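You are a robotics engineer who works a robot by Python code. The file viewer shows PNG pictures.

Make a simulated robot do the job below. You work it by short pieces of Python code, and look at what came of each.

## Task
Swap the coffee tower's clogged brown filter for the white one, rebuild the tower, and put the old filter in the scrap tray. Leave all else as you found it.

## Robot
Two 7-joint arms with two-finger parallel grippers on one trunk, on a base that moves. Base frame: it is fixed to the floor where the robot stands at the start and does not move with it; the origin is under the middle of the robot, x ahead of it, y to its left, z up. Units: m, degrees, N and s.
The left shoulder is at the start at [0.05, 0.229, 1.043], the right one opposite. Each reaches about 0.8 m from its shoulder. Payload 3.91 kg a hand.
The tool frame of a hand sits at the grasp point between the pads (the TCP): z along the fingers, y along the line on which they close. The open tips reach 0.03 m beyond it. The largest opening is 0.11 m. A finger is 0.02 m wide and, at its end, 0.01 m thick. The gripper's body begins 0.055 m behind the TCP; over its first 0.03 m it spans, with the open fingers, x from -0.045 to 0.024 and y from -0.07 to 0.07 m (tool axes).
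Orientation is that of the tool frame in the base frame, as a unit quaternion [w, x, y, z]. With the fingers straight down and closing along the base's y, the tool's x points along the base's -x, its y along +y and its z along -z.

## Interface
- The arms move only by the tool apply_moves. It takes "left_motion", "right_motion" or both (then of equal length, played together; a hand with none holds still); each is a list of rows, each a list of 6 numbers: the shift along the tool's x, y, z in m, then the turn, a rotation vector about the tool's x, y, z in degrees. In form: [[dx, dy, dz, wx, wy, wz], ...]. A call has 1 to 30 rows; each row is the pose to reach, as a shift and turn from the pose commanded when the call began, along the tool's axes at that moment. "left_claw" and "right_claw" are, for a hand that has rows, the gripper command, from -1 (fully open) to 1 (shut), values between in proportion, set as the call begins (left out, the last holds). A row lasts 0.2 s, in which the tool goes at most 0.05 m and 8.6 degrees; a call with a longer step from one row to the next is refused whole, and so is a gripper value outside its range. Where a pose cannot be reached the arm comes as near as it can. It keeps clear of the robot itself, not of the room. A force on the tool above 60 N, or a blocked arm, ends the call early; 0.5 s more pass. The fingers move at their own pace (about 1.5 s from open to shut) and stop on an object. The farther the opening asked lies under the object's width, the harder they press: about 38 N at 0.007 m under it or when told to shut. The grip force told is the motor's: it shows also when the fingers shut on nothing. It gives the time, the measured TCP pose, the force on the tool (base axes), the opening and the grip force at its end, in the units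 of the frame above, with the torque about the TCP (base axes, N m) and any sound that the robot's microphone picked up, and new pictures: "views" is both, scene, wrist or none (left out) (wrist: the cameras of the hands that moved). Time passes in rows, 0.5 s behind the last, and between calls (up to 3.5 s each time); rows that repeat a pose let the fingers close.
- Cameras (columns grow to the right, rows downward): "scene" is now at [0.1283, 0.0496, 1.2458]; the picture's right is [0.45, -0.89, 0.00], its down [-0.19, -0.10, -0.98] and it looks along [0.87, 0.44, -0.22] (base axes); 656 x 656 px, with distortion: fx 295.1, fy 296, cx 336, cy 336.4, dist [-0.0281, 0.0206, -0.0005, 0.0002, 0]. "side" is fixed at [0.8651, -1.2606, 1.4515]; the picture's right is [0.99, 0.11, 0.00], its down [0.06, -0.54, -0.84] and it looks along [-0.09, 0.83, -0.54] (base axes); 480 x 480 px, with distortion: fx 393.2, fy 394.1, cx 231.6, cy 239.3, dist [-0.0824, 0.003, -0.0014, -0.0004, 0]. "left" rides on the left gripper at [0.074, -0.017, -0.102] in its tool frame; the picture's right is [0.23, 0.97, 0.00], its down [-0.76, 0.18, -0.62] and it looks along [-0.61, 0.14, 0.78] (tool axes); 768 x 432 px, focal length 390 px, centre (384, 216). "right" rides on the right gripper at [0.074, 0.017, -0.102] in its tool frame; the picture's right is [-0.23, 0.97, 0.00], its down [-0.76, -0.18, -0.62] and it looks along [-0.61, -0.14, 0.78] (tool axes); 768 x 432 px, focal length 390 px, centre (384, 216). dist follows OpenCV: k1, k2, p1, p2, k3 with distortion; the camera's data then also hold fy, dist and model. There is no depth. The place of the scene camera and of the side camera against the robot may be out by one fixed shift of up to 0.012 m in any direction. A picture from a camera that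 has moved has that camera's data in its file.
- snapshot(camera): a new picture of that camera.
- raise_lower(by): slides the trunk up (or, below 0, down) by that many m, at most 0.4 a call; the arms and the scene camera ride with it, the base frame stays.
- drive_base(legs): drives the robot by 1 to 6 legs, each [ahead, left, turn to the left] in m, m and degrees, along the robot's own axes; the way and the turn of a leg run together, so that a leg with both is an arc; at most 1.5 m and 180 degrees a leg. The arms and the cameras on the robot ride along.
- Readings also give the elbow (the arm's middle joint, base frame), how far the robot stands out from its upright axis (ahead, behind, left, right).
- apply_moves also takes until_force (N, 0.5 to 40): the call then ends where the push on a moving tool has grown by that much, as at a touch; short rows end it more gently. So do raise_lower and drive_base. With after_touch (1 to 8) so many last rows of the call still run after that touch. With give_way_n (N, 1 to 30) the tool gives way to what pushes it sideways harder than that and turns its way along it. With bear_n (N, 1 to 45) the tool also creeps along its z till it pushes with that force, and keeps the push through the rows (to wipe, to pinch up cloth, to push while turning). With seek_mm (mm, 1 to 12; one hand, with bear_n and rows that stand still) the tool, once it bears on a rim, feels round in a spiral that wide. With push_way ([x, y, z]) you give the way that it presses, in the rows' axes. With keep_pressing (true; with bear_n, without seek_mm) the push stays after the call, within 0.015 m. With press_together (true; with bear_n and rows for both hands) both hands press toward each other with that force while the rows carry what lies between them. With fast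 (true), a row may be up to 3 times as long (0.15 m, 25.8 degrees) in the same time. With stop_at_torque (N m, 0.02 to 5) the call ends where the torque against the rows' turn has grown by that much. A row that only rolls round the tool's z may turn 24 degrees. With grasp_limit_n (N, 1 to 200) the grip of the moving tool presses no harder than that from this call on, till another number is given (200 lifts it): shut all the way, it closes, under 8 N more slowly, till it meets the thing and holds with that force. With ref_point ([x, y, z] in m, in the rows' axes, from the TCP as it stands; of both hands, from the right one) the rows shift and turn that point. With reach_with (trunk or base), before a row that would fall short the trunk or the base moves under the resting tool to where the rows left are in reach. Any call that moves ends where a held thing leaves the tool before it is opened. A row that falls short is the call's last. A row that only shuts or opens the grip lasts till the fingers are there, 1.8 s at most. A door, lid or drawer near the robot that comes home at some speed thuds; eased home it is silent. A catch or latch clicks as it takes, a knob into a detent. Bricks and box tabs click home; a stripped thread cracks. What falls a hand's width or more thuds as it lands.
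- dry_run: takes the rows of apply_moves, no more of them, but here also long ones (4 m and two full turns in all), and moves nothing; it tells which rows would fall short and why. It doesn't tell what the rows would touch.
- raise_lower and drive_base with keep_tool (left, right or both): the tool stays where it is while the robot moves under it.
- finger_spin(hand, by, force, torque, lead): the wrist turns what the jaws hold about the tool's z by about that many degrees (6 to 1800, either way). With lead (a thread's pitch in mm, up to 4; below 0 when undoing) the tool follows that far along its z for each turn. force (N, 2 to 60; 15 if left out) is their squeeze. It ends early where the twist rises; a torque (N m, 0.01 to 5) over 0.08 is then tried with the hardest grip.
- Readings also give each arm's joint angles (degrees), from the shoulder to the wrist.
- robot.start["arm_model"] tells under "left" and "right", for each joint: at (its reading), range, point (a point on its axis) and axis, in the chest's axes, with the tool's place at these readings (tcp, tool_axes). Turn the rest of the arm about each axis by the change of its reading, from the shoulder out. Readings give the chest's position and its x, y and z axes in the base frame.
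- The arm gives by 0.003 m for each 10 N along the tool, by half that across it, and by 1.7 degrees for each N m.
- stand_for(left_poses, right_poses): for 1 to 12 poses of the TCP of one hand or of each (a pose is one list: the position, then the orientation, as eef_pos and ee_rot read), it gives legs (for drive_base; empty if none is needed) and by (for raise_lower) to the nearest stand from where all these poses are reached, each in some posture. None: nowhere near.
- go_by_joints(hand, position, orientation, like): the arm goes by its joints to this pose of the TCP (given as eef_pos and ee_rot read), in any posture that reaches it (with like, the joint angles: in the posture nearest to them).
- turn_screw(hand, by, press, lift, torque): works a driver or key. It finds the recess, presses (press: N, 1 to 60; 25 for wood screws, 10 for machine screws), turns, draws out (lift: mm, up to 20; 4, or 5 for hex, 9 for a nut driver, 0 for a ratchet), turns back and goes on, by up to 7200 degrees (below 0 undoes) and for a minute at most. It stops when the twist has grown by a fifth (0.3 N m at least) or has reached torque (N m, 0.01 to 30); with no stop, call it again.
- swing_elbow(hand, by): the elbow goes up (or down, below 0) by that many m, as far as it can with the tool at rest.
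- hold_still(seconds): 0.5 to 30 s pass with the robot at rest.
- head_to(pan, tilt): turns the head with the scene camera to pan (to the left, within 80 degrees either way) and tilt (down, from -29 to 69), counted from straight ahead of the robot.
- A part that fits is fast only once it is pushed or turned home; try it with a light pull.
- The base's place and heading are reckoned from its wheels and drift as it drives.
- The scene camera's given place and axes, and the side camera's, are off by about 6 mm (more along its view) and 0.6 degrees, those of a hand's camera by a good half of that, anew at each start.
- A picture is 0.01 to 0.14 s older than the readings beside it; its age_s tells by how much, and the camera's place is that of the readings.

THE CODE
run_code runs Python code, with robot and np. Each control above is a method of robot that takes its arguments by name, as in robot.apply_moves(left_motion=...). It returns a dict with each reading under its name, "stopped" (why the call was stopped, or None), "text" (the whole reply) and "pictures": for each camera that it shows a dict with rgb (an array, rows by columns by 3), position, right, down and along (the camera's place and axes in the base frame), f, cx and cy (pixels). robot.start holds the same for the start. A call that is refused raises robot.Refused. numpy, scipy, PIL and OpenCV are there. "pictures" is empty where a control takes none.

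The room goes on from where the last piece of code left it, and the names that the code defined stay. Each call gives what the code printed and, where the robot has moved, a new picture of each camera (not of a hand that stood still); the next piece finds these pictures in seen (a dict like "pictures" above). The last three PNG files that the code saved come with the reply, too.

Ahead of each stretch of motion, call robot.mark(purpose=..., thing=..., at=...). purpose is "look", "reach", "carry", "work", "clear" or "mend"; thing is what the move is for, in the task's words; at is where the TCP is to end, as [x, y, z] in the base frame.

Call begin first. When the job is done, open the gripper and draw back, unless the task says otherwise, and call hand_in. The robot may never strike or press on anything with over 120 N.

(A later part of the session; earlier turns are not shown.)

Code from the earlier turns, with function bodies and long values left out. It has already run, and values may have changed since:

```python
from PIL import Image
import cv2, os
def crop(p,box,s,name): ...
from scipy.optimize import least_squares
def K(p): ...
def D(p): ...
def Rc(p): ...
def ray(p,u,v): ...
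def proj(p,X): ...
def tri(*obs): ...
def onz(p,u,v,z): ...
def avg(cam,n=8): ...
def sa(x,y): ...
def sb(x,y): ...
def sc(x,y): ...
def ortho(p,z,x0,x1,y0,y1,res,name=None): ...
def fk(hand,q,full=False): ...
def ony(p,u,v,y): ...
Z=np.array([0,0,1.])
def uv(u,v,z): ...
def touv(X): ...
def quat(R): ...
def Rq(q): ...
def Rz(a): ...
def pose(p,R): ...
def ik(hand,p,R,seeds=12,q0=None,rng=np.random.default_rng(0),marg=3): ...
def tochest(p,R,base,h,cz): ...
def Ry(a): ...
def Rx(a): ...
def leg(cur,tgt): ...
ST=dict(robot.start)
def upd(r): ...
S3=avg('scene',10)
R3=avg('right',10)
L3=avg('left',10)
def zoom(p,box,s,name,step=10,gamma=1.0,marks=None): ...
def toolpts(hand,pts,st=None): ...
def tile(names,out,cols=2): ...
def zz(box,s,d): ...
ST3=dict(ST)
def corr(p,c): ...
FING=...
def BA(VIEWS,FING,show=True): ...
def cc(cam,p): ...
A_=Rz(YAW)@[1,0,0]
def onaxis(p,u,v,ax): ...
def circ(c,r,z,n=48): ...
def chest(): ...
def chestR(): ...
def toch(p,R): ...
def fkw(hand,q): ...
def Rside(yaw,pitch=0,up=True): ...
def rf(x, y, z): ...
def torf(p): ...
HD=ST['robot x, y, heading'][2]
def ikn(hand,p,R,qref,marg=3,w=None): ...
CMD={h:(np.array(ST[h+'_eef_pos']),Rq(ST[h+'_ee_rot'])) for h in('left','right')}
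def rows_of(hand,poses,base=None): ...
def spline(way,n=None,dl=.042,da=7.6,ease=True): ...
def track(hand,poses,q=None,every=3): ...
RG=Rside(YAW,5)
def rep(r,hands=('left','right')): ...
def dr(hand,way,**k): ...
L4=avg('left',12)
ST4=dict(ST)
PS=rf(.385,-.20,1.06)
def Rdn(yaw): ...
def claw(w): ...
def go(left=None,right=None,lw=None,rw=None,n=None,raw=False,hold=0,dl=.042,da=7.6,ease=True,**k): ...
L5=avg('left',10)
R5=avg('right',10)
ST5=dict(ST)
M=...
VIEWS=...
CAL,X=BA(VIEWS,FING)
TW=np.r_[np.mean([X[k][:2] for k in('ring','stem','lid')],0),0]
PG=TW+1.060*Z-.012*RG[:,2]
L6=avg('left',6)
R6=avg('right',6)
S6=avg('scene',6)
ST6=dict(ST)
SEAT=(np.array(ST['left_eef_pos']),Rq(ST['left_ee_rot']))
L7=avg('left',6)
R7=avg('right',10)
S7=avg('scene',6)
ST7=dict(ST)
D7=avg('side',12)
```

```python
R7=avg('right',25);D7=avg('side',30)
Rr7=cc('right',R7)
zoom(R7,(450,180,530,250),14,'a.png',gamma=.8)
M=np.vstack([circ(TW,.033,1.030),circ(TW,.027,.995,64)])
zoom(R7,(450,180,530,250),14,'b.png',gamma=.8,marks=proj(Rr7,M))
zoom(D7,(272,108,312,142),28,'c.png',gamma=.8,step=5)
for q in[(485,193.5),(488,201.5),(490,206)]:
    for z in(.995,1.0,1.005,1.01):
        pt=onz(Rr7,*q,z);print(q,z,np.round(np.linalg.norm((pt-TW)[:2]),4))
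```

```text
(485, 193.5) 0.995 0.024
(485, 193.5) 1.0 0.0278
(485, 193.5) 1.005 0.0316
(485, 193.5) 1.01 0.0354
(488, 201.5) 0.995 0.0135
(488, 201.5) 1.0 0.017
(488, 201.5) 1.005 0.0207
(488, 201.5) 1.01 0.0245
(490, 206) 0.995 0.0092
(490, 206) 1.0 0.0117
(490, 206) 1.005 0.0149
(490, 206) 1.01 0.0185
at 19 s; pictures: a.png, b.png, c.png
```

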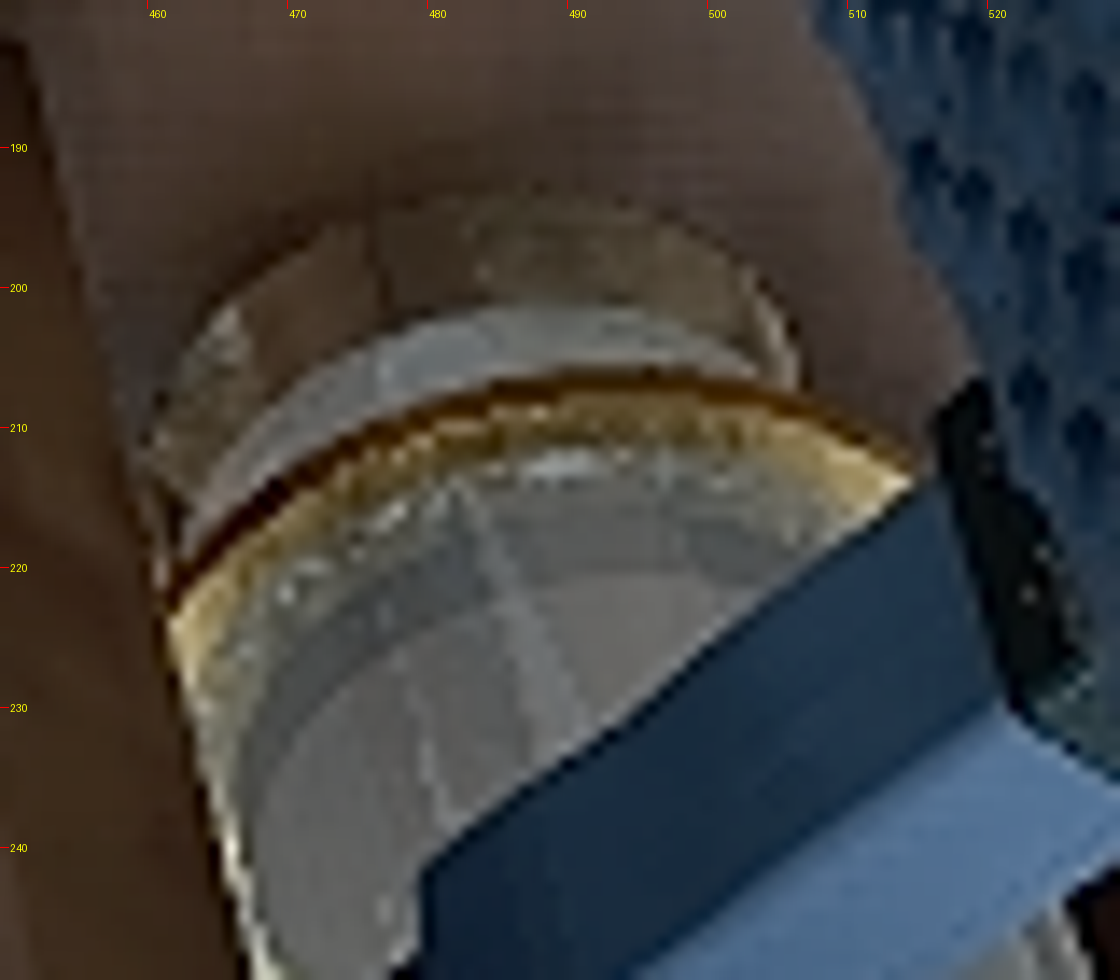

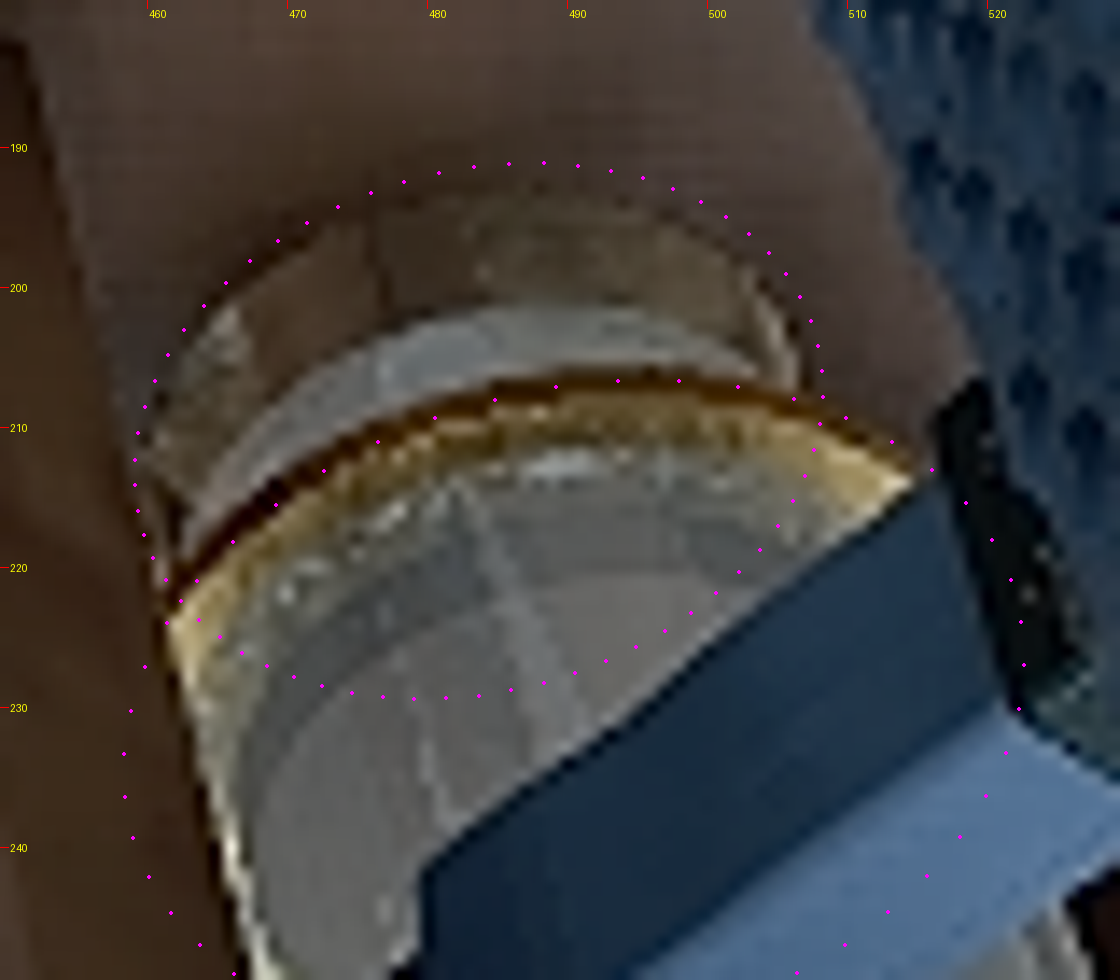

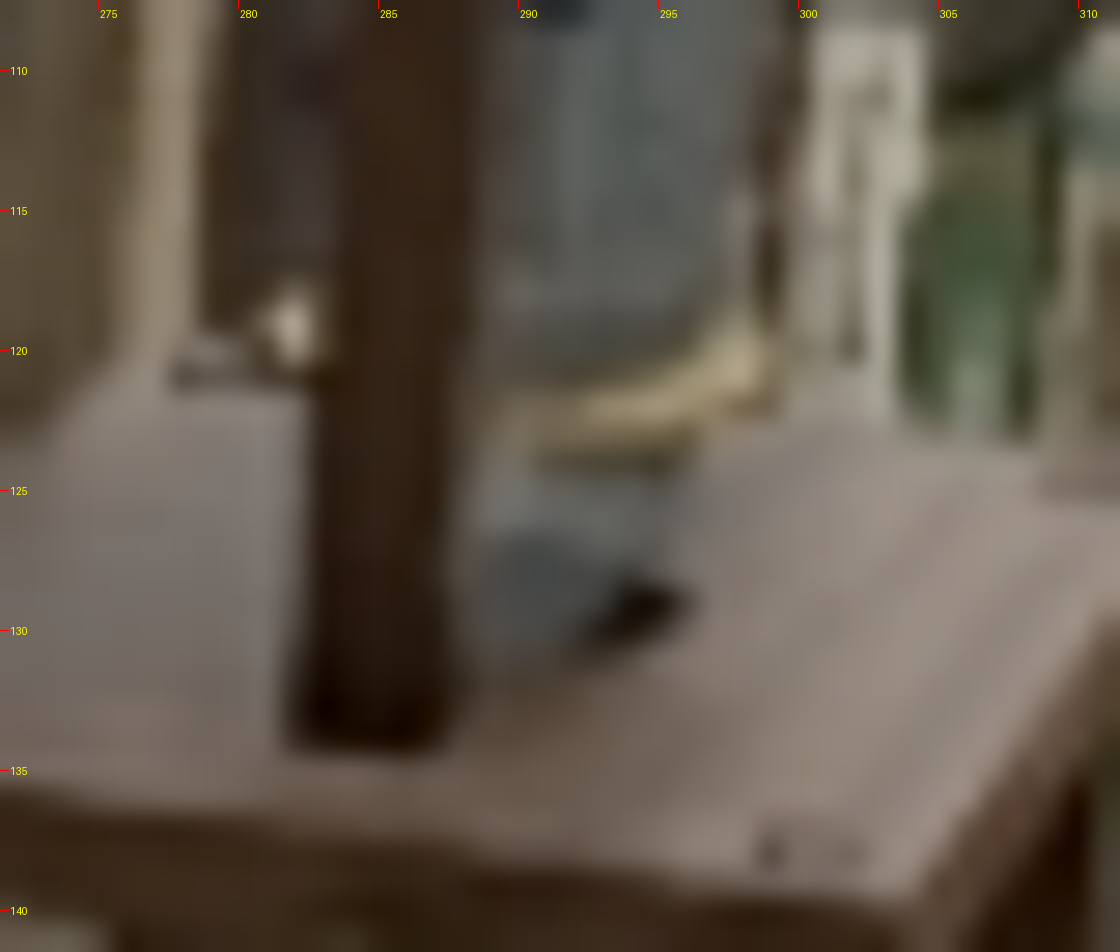

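```python
zoom(D7,(150,230,260,320),10,'a.png',gamma=.6)
zoom(R3,(0,35,120,180),8,'b.png',gamma=.6)
S7=avg('scene',15)
zoom(S7,(290,300,340,350),18,'c.png',gamma=.8,step=5,marks=proj(cc('scene',S7),[TW+z*Z for z in(1.15,1.16,1.17,1.18)]))
print(proj(D7,[TW+z*Z for z in(.98,.995,1.03,1.15,1.17)]))
```

```text
[[289.9432 134.74  ]
 [290.2419 130.8366]
 [290.9466 121.5786]
 [293.4455  88.1869]
 [293.874   82.3652]]
at 19 s; pictures: a.png, b.png, c.png
```

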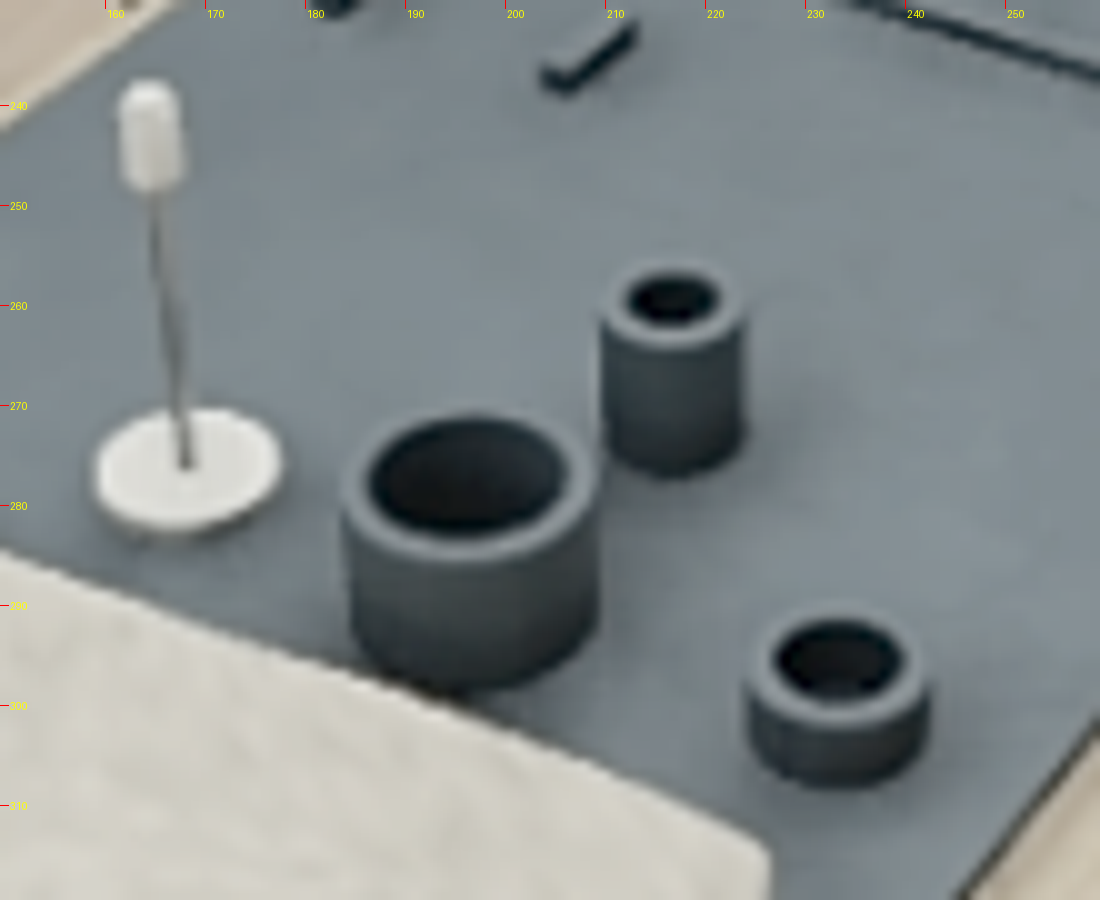

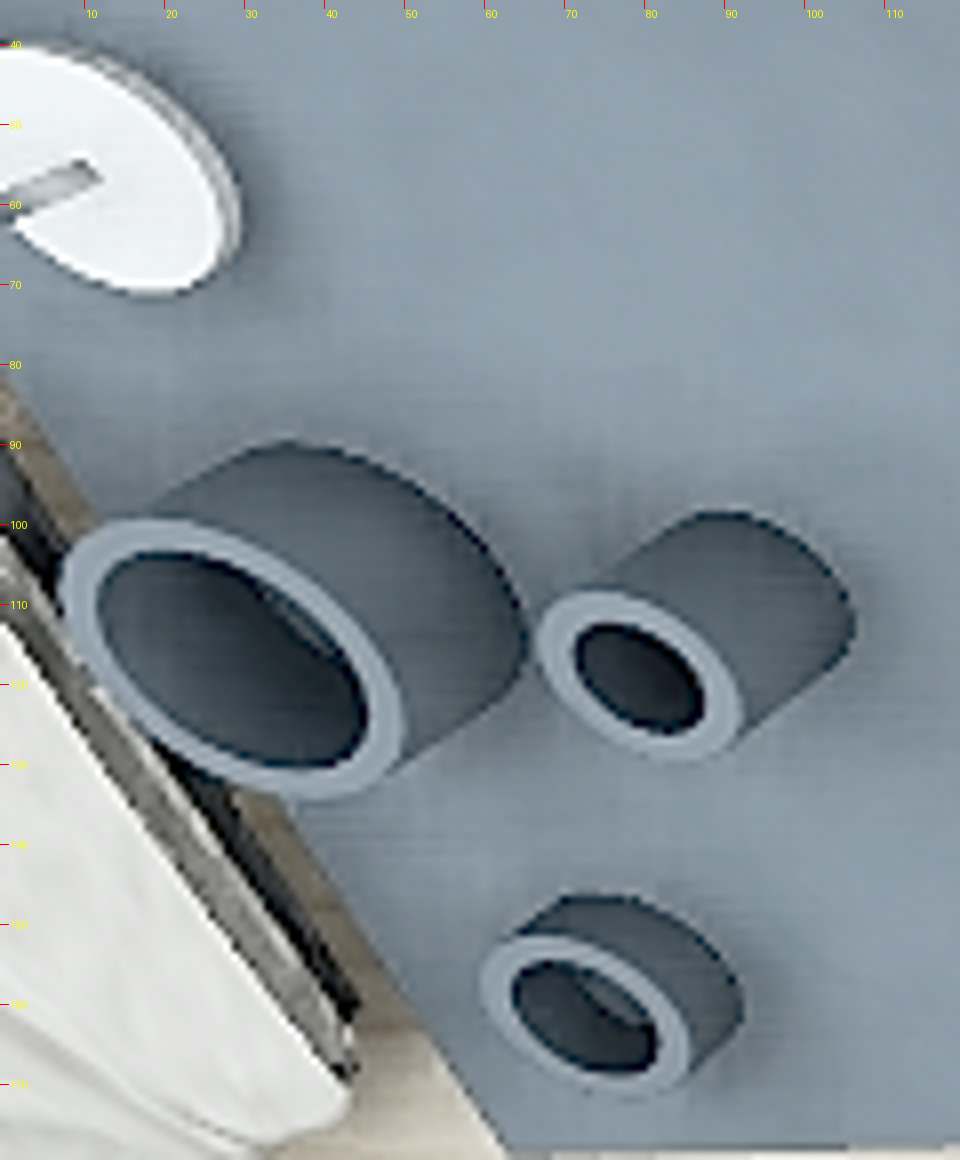

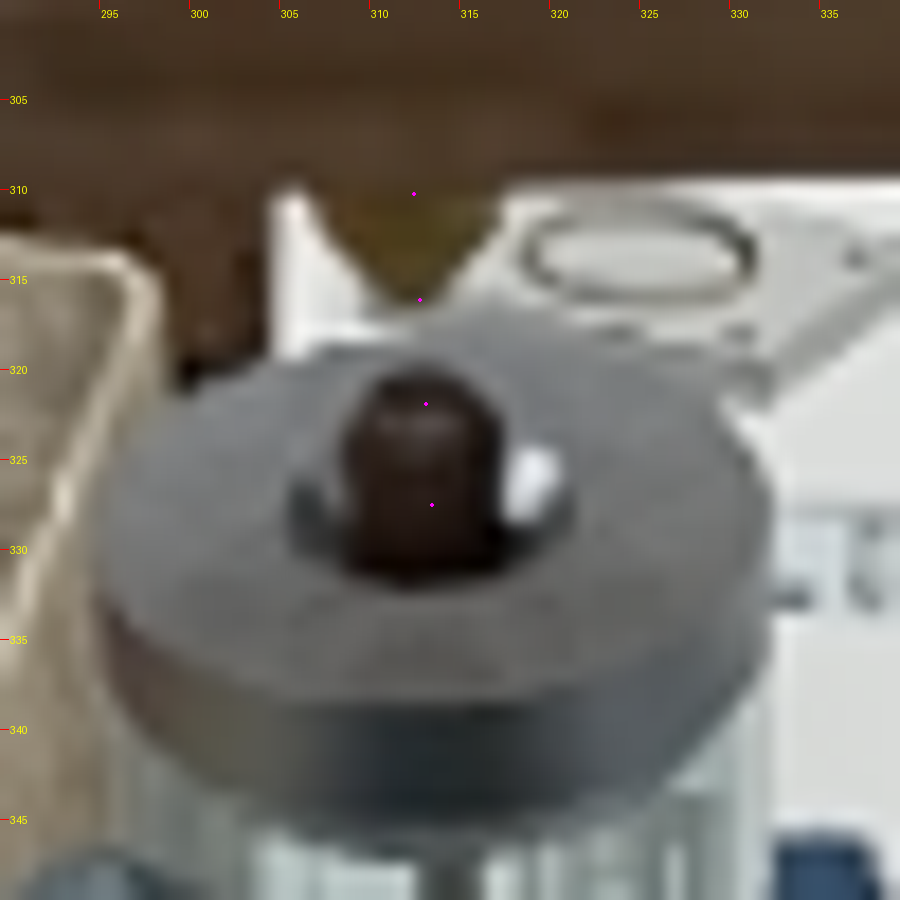

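```python
R3c=cc('right',R3)
# register the side camera to the present robot frame with common points
zR=lambda q:zz((0,35),8,{0:q})[0];zD=lambda q:zz((150,230),10,{0:q})[0]
for n,(top,bot,half) in dict(big=((468,477),(472,612),128),tall=((673,301),(673,433),72),low=((838,663),(838,727),92)).items():
    b=onz(D7,*zD(bot),.783);z,_=onaxis(D7,*zD(top),b);rad=np.linalg.norm(onz(D7,*zD((bot[0]+half,bot[1])),.783)-b)
    print(n,'height',round(z-.783,4),'outer r',round(rad,4))
b=onz(D7,*zD((186,467)),.790);print('white filter',b,onaxis(D7,*zD((148,88)),b),onaxis(D7,*zD((154,185)),b))
for n,a,b in(('big',(232,660),(468,477)),('tall',(640,677),(673,301)),('low',(585,1015),(838,663)),('wf',(88,172),(186,467))):print(n,tri((R3c,*zR(a)),(D7,*zD(b))))
```

```text
big height 0.0446 outer r 0.0334
tall height 0.0449 outer r 0.0199
low height 0.0212 outer r 0.0231
white filter [ 0.6051 -0.4478  0.79  ] (np.float64(0.9117040893179826), -0.0012038724332633136) (np.float64(0.8821695715659849), 9.946331754385764e-06)
big (array([ 0.6905, -0.4777,  0.8175]), [0.001, 0.001])
tall (array([ 0.7332, -0.3983,  0.8197]), [0.0012, 0.0012])
low (array([ 0.7897, -0.5135,  0.7949]), [0.0003, 0.0003])
wf (array([ 0.6045, -0.4383,  0.7819]), [0.0024, 0.0024])
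at 19 s; pictures: none, as the robot has not moved
```

```python
OUT=[(.004,.0365),(.008,.041),(.012,.045),(.017,.048),(.025,.048),(.034,.048),(.044,.048),(.054,.048),(.064,.048)]
r=go(left=[(PG-s*A_+L*Z,RG) for s,L in OUT],raw=True,until_force=3)
R8=avg('right',10);D8=avg('side',20)
zoom(R8,(420,160,580,280),7,'a.png',step=20,gamma=.8);zoom(D8,(252,70,322,150),12,'b.png',gamma=.7)
```

```text
t 22.7 stopped=None
 left pos [0.8566 0.2231 1.1086] rf [ 0.419 -0.009  1.109] w 0.0568 grip 24.7 F [-0.4, 0.2, -3.5] T [0.0, 0.02, -0.03] q [  43.   13.  -79.  126.  -38.  -99. -113.]
   err mm [ 0.3 -0.1 -0.4] deg [0.08 0.22 0.1 ]
 chest [0.4509, 0.3289, 1.2408] left joints allow a turn about the tool's z of: [150.0, -120.0]
at 23 s; pictures: scene, left, side, a.png, b.png
```

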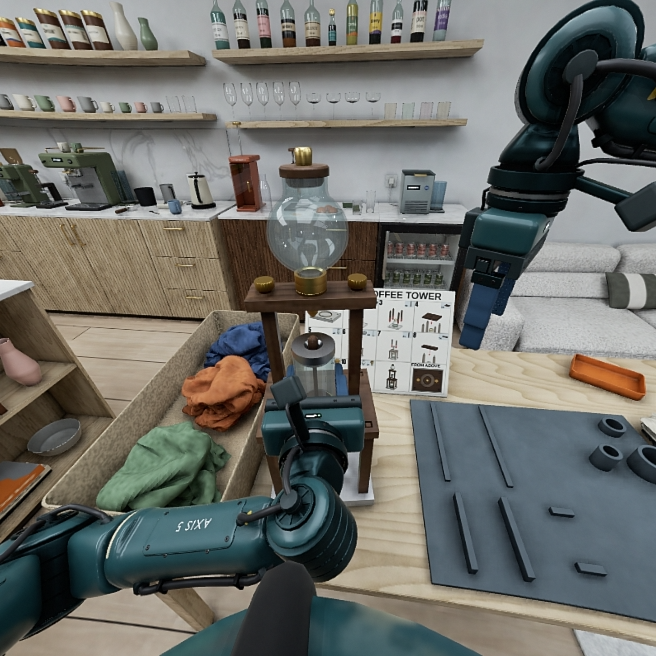

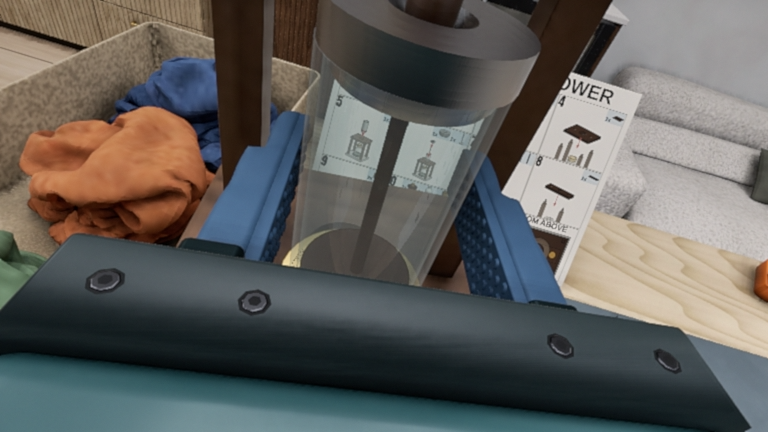

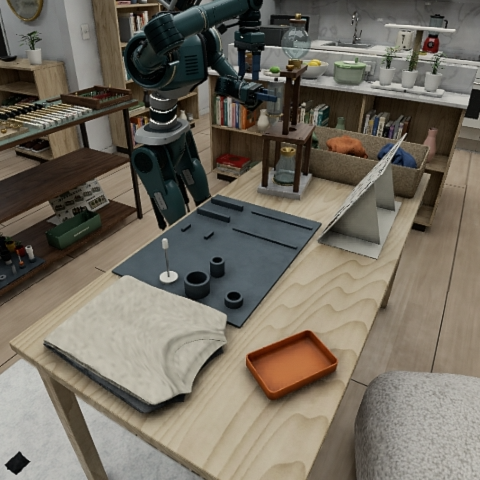

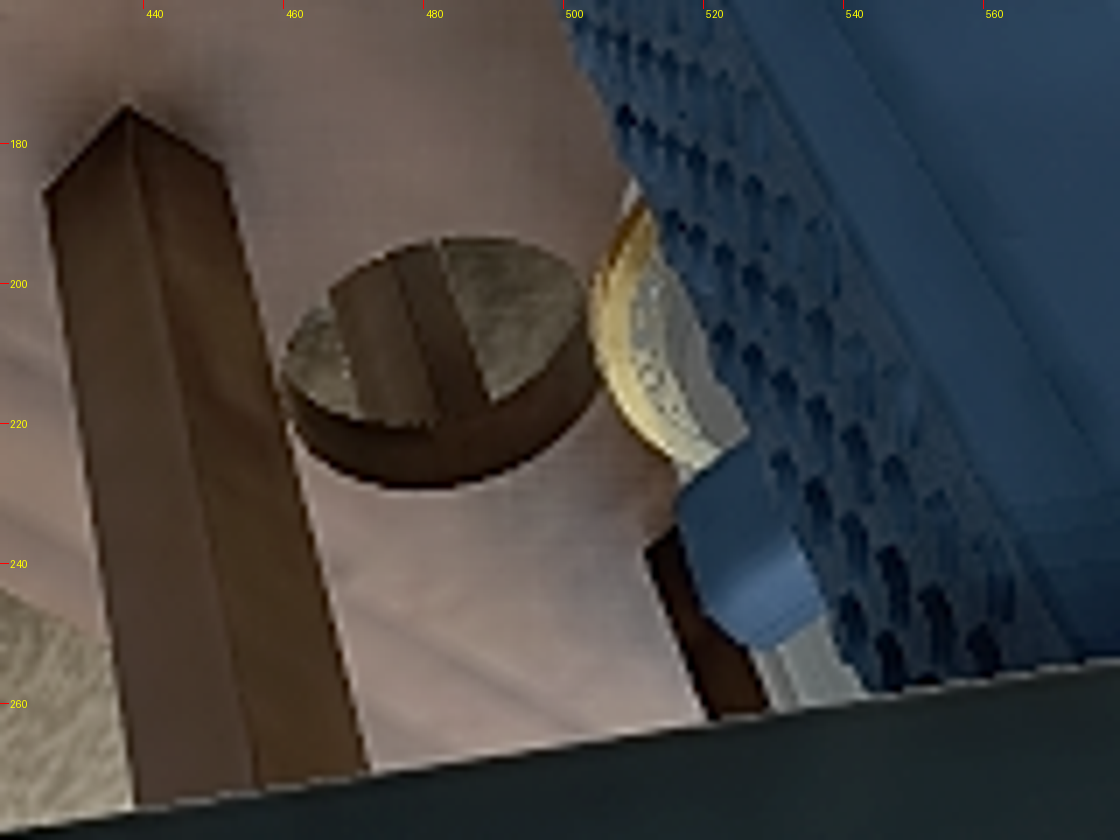

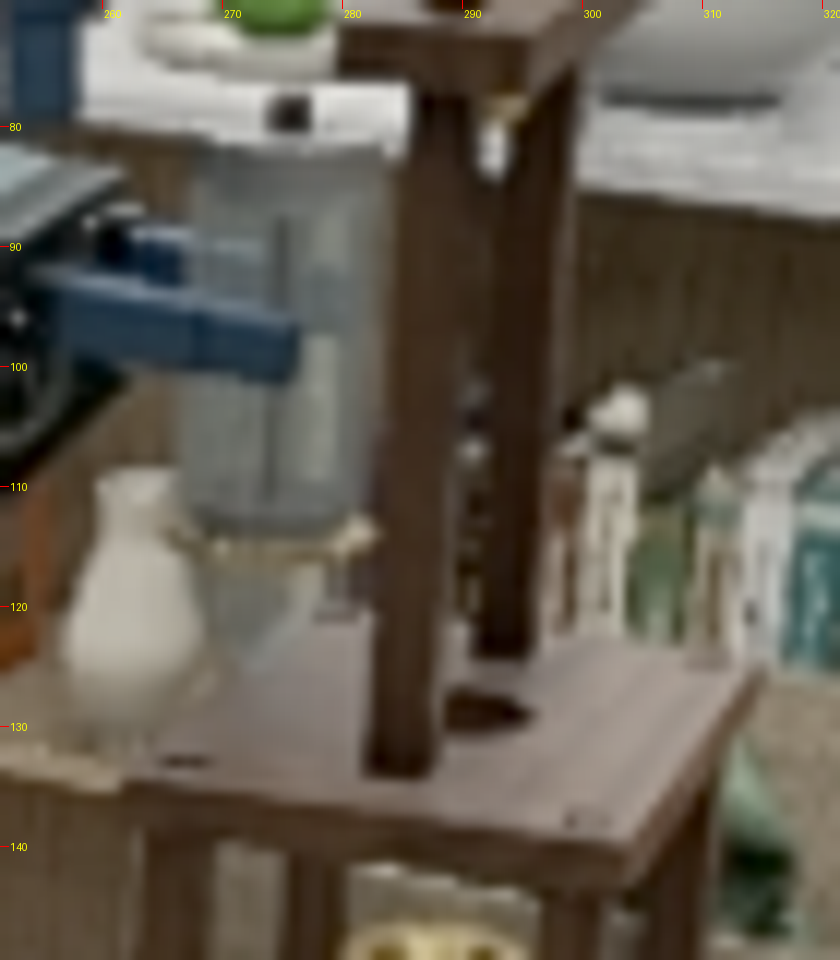

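```python
L8=avg('left',6)
AX=rf(.39,-.21,0);RS=Rside(HD-55,5);PS=AX+1.06*Z-.012*RS[:,2]
def lp(x,y,z,yaw):
    R=Rside(HD+yaw,5);return (rf(x,y,z)-.012*R[:,2],R)
POUT=CMD['left']
wayL=[lp(.415,-.07,1.110,-18),lp(.397,-.15,1.10,-40),(PS,RS)]
print(robot.dry_run(left_motion=rows_of('left',spline([CMD['left']]+wayL,dl=.03,da=6)))['text'])
robot.mark(purpose='carry',thing='glass chamber with the brown filter',at=[float(x) for x in PS])
r=go(left=wayL,right=[(AX+1.235*Z,Rdn(30))],dl=.03,da=6,rw=.074)
L9=avg('left',6);R9=avg('right',8);S9=avg('scene',6);ST9=dict(ST)
ims=[np.abs(L7['rgb'].astype(int)-q['rgb']).clip(0,85).astype(np.uint8)*3 for q in(L6,L8,L9)]
Image.fromarray(np.hstack([i[:300,260:570] for i in ims])).resize((1395,450)).save('a.png')
```

```text
every row is in reach
t 25.2 stopped=None
 left pos [0.7765 0.0449 1.06  ] rf [ 0.383 -0.201  1.06 ] w 0.0568 grip 25.3 F [-0.1, -1.3, -2.9] T [0.07, 0.06, 0.01] q [  51.    8.  -87.  108.  -22.  -43. -108.]
   err mm [-0.7 -0.5 -1. ] deg [ 0.07  0.05 -0.08]
 right pos [0.7825 0.0317 1.2363] rf [ 0.391 -0.212  1.236] w 0.0739 grip 0.1 F [-1.2, -0.3, 0.2] T [-0.03, -0.04, 0.0] q [ 122.   50.  -94.  108.  -64.  103. -150.]
   err mm [ 0.9 -2.5  1.3] deg [0.21 0.15 0.2 ]
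 chest [0.4509, 0.3289, 1.2408] left joints allow a turn about the tool's z of: [140.0, -110.0] | right joints allow a turn about the tool's z of: [340.0, -20.0]
at 25 s; pictures: scene, right, left, side, a.png
```

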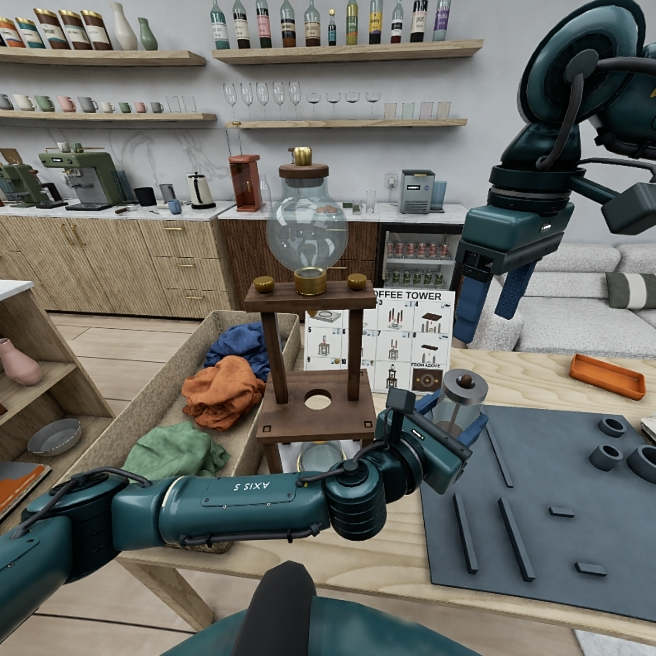

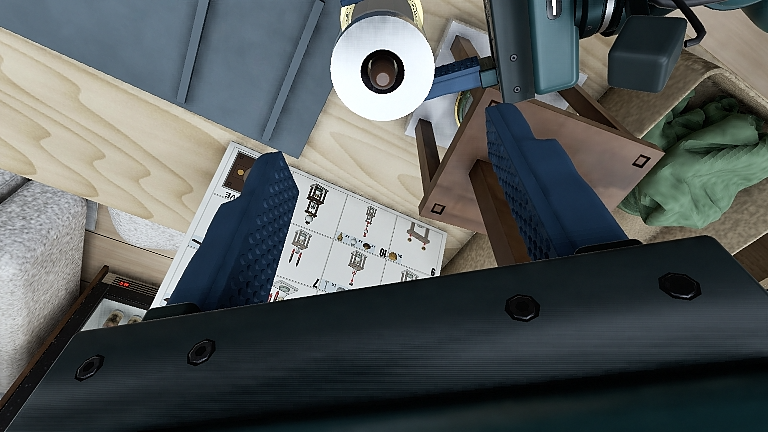

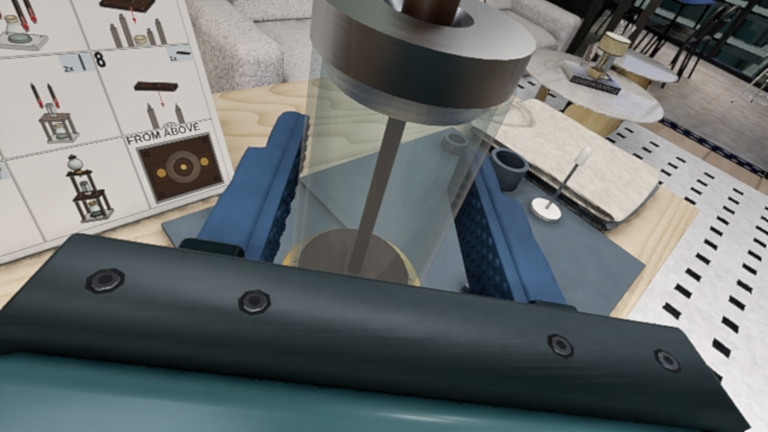

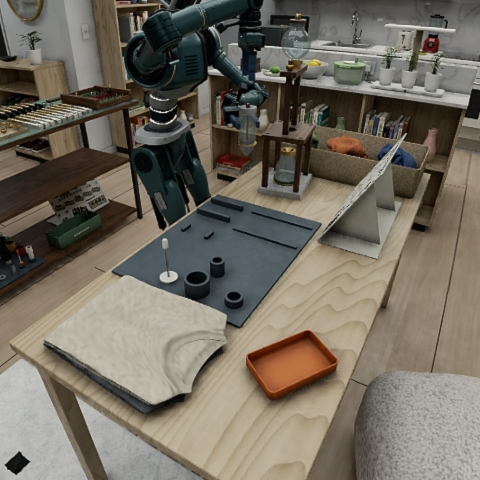

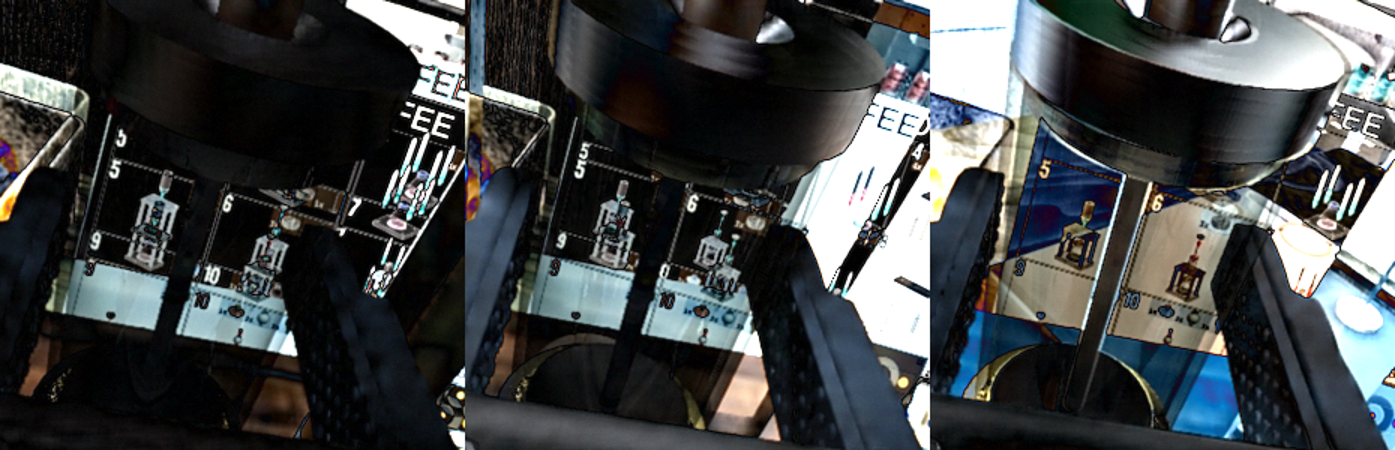

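```python
def lpose(st):return np.array(st['left_eef_pos']),Rq(st['left_ee_rot'])
def rpose(st):return np.array(st['right_eef_pos']),Rq(st['right_ee_rot'])
def held(pts,st):
    p,R=lpose(st);return p+((np.atleast_2d(pts)-SEAT[0])@SEAT[1])@R.T
MOD=np.vstack([circ(TW,.028,1.118),circ(TW,.028,1.1045),circ(TW,.033,.999),circ(TW,.012,1.118,24),[TW+z*Z for z in np.arange(1.008,1.13,.01)]])
zoom(L6,(270,0,560,290),3,'t1.png',step=20,gamma=.7,marks=proj(cc('left',L6),held(MOD,ST6)))
zoom(L9,(270,0,560,290),3,'t2.png',step=20,gamma=.7,marks=proj(cc('left',L9),held(MOD,ST9)));tile(['t1.png','t2.png'],'a.png');os.remove('t1.png');os.remove('t2.png')
zoom(R9,(320,0,450,130),8,'b.png',gamma=1,marks=proj(cc('right',R9),held(MOD,ST9)))
zoom(S9,(425,355,505,455),9,'c.png',gamma=.8,marks=proj(cc('scene',S9),held(MOD,ST9)))
print(held(TW+1.118*Z,ST9),AX)
```

```text
[[0.7799 0.0334 1.1163]] [0.7816 0.0342 0.    ]
at 25 s; pictures: a.png, b.png, c.png
```

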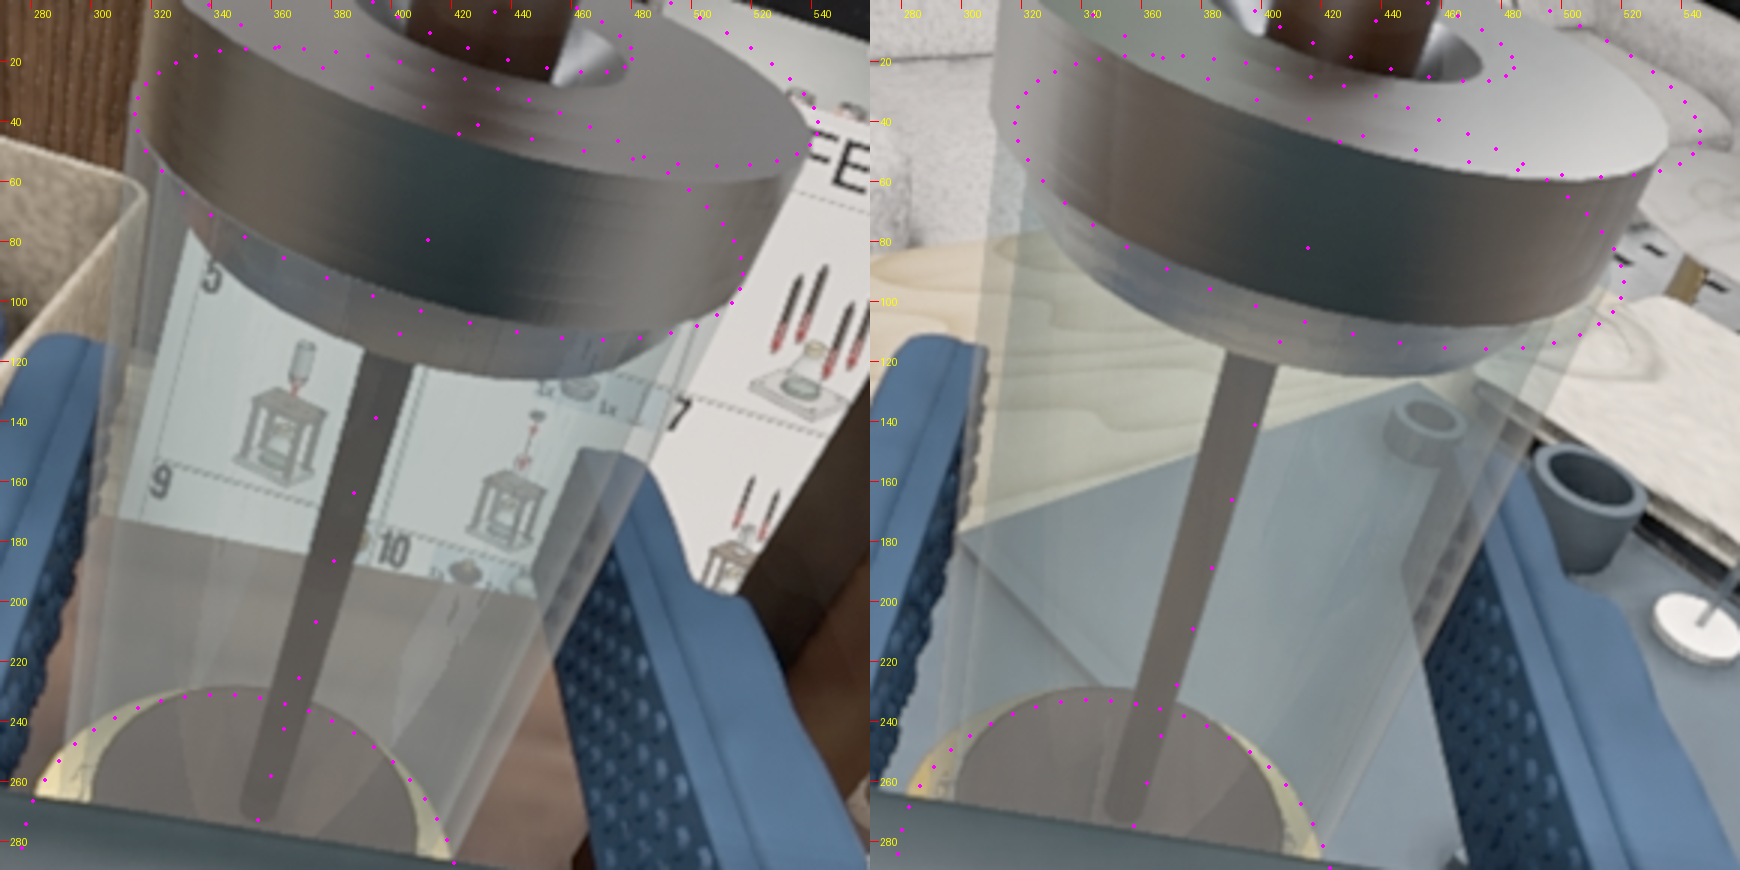

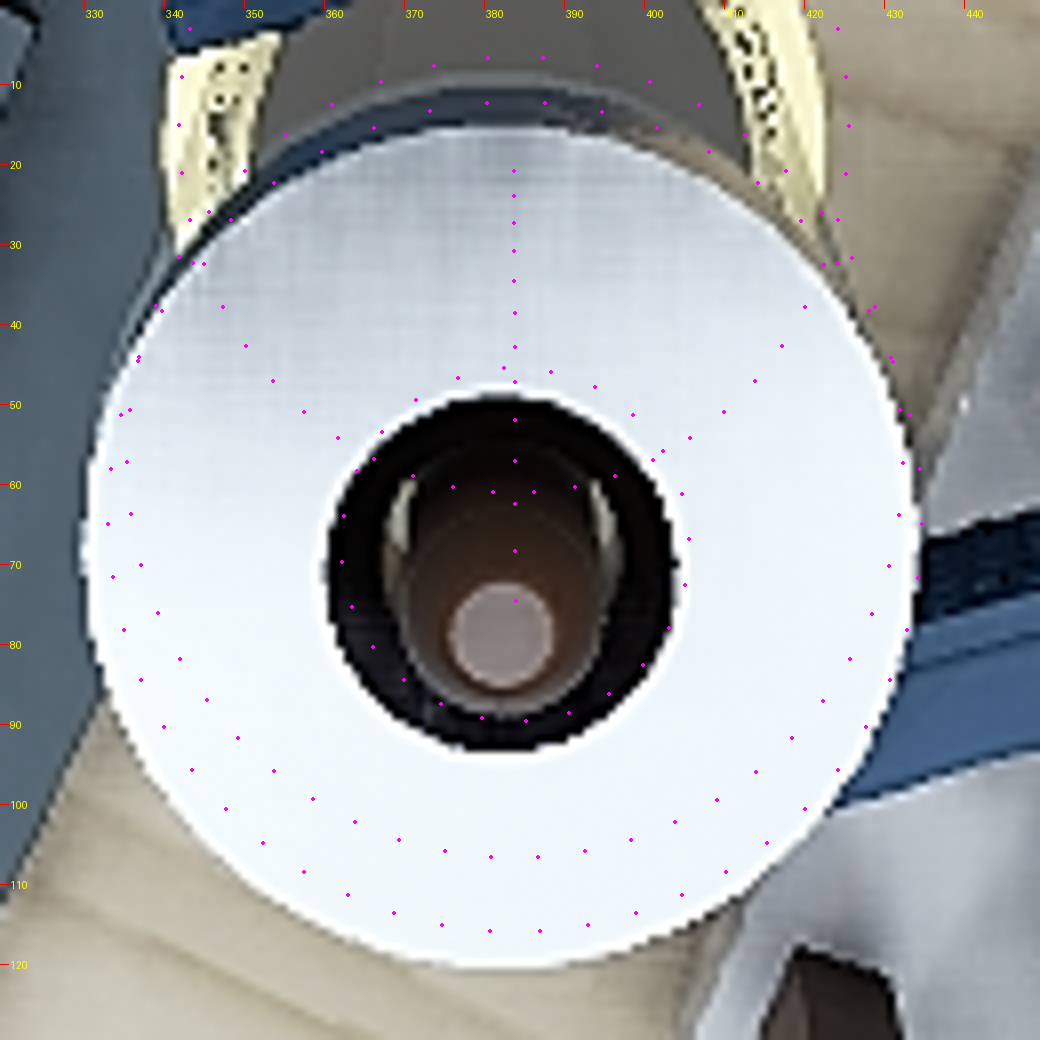

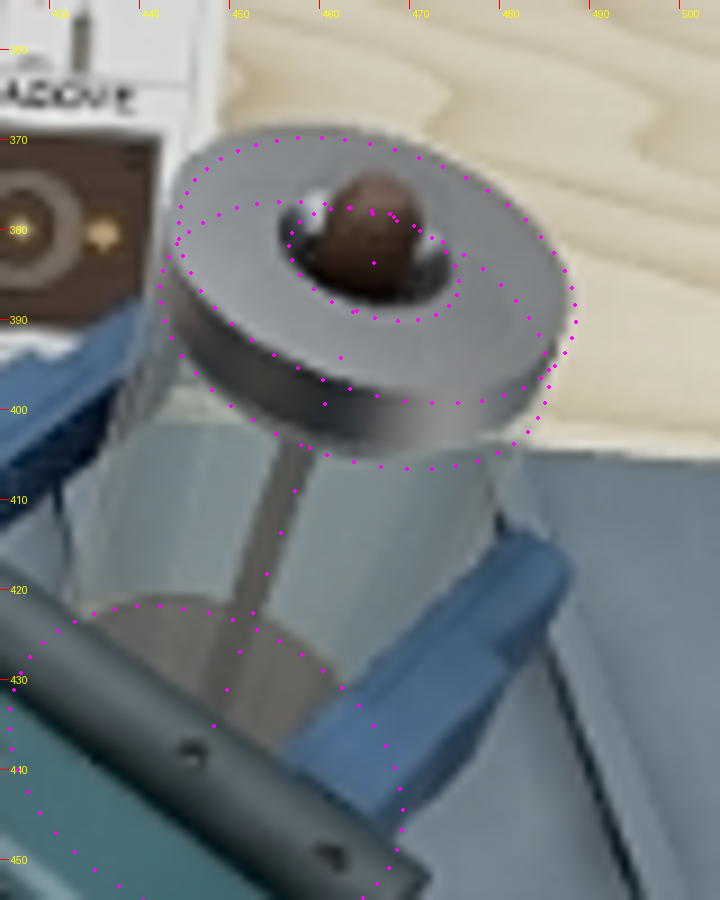

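```python
for n,p,st,h in(('L3',L3,ST3,'left'),('L4',L4,ST4,'left'),('L5',L5,ST5,'left'),('L6',L6,ST6,'left'),('L7',L7,ST7,'left'),('L9',L9,ST9,'left'),('R3',R3,ST3,'right'),('R5',R5,ST5,'right'),('R9',R9,ST9,'right')):
    pp,RR=np.array(st[h+'_eef_pos']),Rq(st[h+'_ee_rot']);print(n,RR.T@(p['position']-pp),RR.T@p['along'],RR.T@p['right'])
r0=robot.snapshot(camera='left');print(r0['text'],r0['taken'],r0['pictures']['left']['position'],L9['position'])
def fitcirc(cam,pts,r=None,z=None,c0=None):
    def f(x):
        zz_=x[2] if z is None else z;rr=x[3] if r is None else r
        return [np.linalg.norm(onz(cam,u,v,zz_)[:2]-x[:2])-rr for u,v in pts]+[1e-6*(x[2]-c0[2]),1e-6*(x[3]-.02)]
    s=least_squares(f,np.r_[c0,.02],x_scale=.001);return s.x,np.std(s.fun)
R9c=cc('right',R9)
pts=list(zz((320,0),8,dict(enumerate([(84,560),(921,540),(505,125),(505,968),(205,835),(800,833),(205,255),(800,255)]))).values())
print(fitcirc(R9c,pts,z=1.1163,c0=[.78,.033,1.116]),fitcirc(R9c,pts,r=.028,c0=[.78,.033,1.116]))
print('lid',tri((R9c,*zz((320,0),8,{0:(502,570)})[0]),(cc('scene',S9),*zz((425,355),9,{0:(366,250)})[0])))
print('knob',tri((R9c,*zz((320,0),8,{0:(502,635)})[0]),(cc('scene',S9),*zz((425,355),9,{0:(376,192)})[0])))
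```

```text
L3 [ 0.0736 -0.0176 -0.102 ] [-0.6065  0.1424  0.7822] [ 0.2279  0.9737 -0.0006]
L4 [ 0.0753 -0.016  -0.1023] [-0.6072  0.1399  0.7821] [0.2262 0.9741 0.0013]
L5 [ 0.0739 -0.0173 -0.1008] [-0.608   0.1415  0.7812] [0.227  0.9738 0.0003]
L6 [ 0.0736 -0.0164 -0.1016] [-0.6072  0.1408  0.782 ] [0.228  0.9737 0.0017]
L7 [ 0.0725 -0.017  -0.1027] [-0.6064  0.1415  0.7825] [ 0.226   0.9741 -0.0009]
L9 [ 0.0739 -0.0175 -0.101 ] [-0.6066  0.1413  0.7823] [0.2275 0.9738 0.0004]
R3 [ 0.0728  0.0165 -0.1008] [-0.6084 -0.1402  0.7811] [-0.2255  0.9742 -0.0008]
R5 [ 0.0734  0.0173 -0.1033] [-0.6068 -0.1433  0.7818] [-0.2298  0.9733  0.0001]
R9 [ 0.0728  0.0187 -0.1005] [-0.6069 -0.1424  0.782 ] [-0.2279  0.9737  0.0005]
taken  [0.7583 0.1388 1.1425] [0.7583 0.1388 1.1425]
(array([0.7819, 0.0326, 1.116 , 0.0287]), np.float64(0.00017867319984960303)) (array([0.7802, 0.0325, 1.1216, 0.02  ]), np.float64(0.0001743872162977516))
lid (array([0.7817, 0.0328, 1.1166]), [0.0006, 0.0006])
knob (array([0.7828, 0.033 , 1.1271]), [0.0009, 0.0009])
at 25 s; pictures: none, as the robot has not moved
```

```python
def toolcam(hand,rgb=None):
    s=1 if hand=='left' else -1
    al=np.array([-.607,s*.1415,.782]);ri=np.array([s*.2275,.9738,0]);dn=np.cross(al,ri)
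    return corr(dict(position=np.array([.0736,-s*.017,-.1018]),right=ri,down=dn,along=al,f=390.2,cx=384.,cy=216.,rgb=rgb),CAL[hand])
TCL=toolcam('left');TCR=toolcam('right')
print(fitcirc(TCR,pts,r=.0286,c0=[0,0,.119]),fitcirc(TCR,pts,z=.119,c0=[0,0,.119]))
def ortho_rf(p,z,x0,x1,y0,y1,res,name):
    from PIL import ImageDraw
    xs=np.arange(x1,x0,-res);ys=np.arange(y1,y0,-res);Xg,Yg=np.meshgrid(xs,ys,indexing='ij')
    P_=np.c_[Xg.ravel(),Yg.ravel(),np.full(Xg.size,z)]@chestR().T+np.r_[ST['chest position'][:2],0]
    u=proj(p,P_).reshape(Xg.shape+(2,)).astype(np.float32);im=Image.fromarray(cv2.remap(p['rgb'],u[...,0],u[...,1],cv2.INTER_CUBIC));d=ImageDraw.Draw(im)
    for x in np.arange(np.ceil(x0*10)/10,x1,.1):
        for y in np.arange(np.ceil(y0*10)/10,y1,.1):
            a,b=(y1-y)/res,(x1-x)/res;d.ellipse([a-2,b-2,a+2,b+2],fill=(255,0,0));d.text((a+3,b),'%.1f,%.1f'%(x,y),fill=(255,255,0))
    im.save(name)
# mat height from two views
m1=tri((cc('scene',S3),410.5,400),(R3c,325,175));m2=tri((cc('scene',S3),562,511),(R3c,142,37));print(m1,m2)
ortho_rf(cc('scene',S3),.776,.15,.8,-.85,-.1,.0007,'a.png')
```

```text
(array([ 0.0012, -0.001 ,  0.118 ,  0.02  ]), np.float64(0.00017869495693411416)) (array([ 0.0008, -0.001 ,  0.119 ,  0.0287]), np.float64(0.00017952741730663377))
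(array([ 1.064 , -0.1065,  0.7461]), [0.0019, 0.0019]) (array([ 0.6833, -0.218 ,  0.7791]), [0.0015, 0.0015])
at 25 s; pictures: a.png
```

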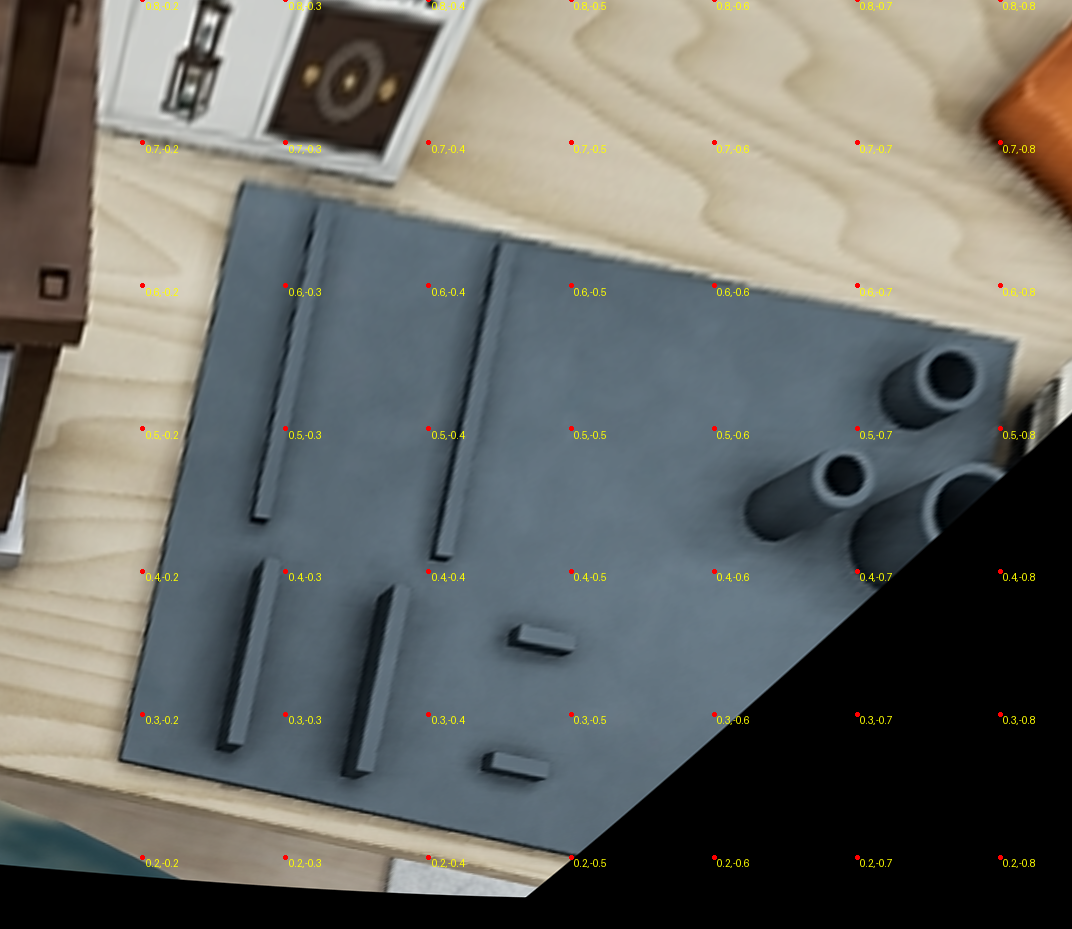

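```python
CH=np.array([.7812,.0330,0])
PLID=CH+1.1375*Z
robot.mark(purpose='reach',thing='steel cap of the chamber',at=[float(x) for x in PLID])
r=go(right=[(PLID,Rdn(30))],dl=.025)
L10=avg('left',6);R10=avg('right',6);S10=avg('scene',6);ST10=dict(ST)
zoom(L10,(260,0,620,200),3,'a.png',step=20,gamma=.7)
zoom(S10,(415,330,525,440),8,'b.png',gamma=.7)
```

```text
t 26.5 stopped=None
 right pos [0.7835 0.0317 1.1379] rf [ 0.393 -0.212  1.138] w 0.0739 grip 0.0 F [-0.2, 0.6, -0.1] T [0.0, 0.02, -0.02] q [ 112.   54. -100.  117.  -74.   92. -148.]
   err mm [ 2.3 -1.3  0.4] deg [0.21 0.15 0.2 ]
 chest [0.4508, 0.329, 1.2398] right joints allow a turn about the tool's z of: [330.0, -20.0]
at 27 s; pictures: scene, right, side, a.png, b.png
```

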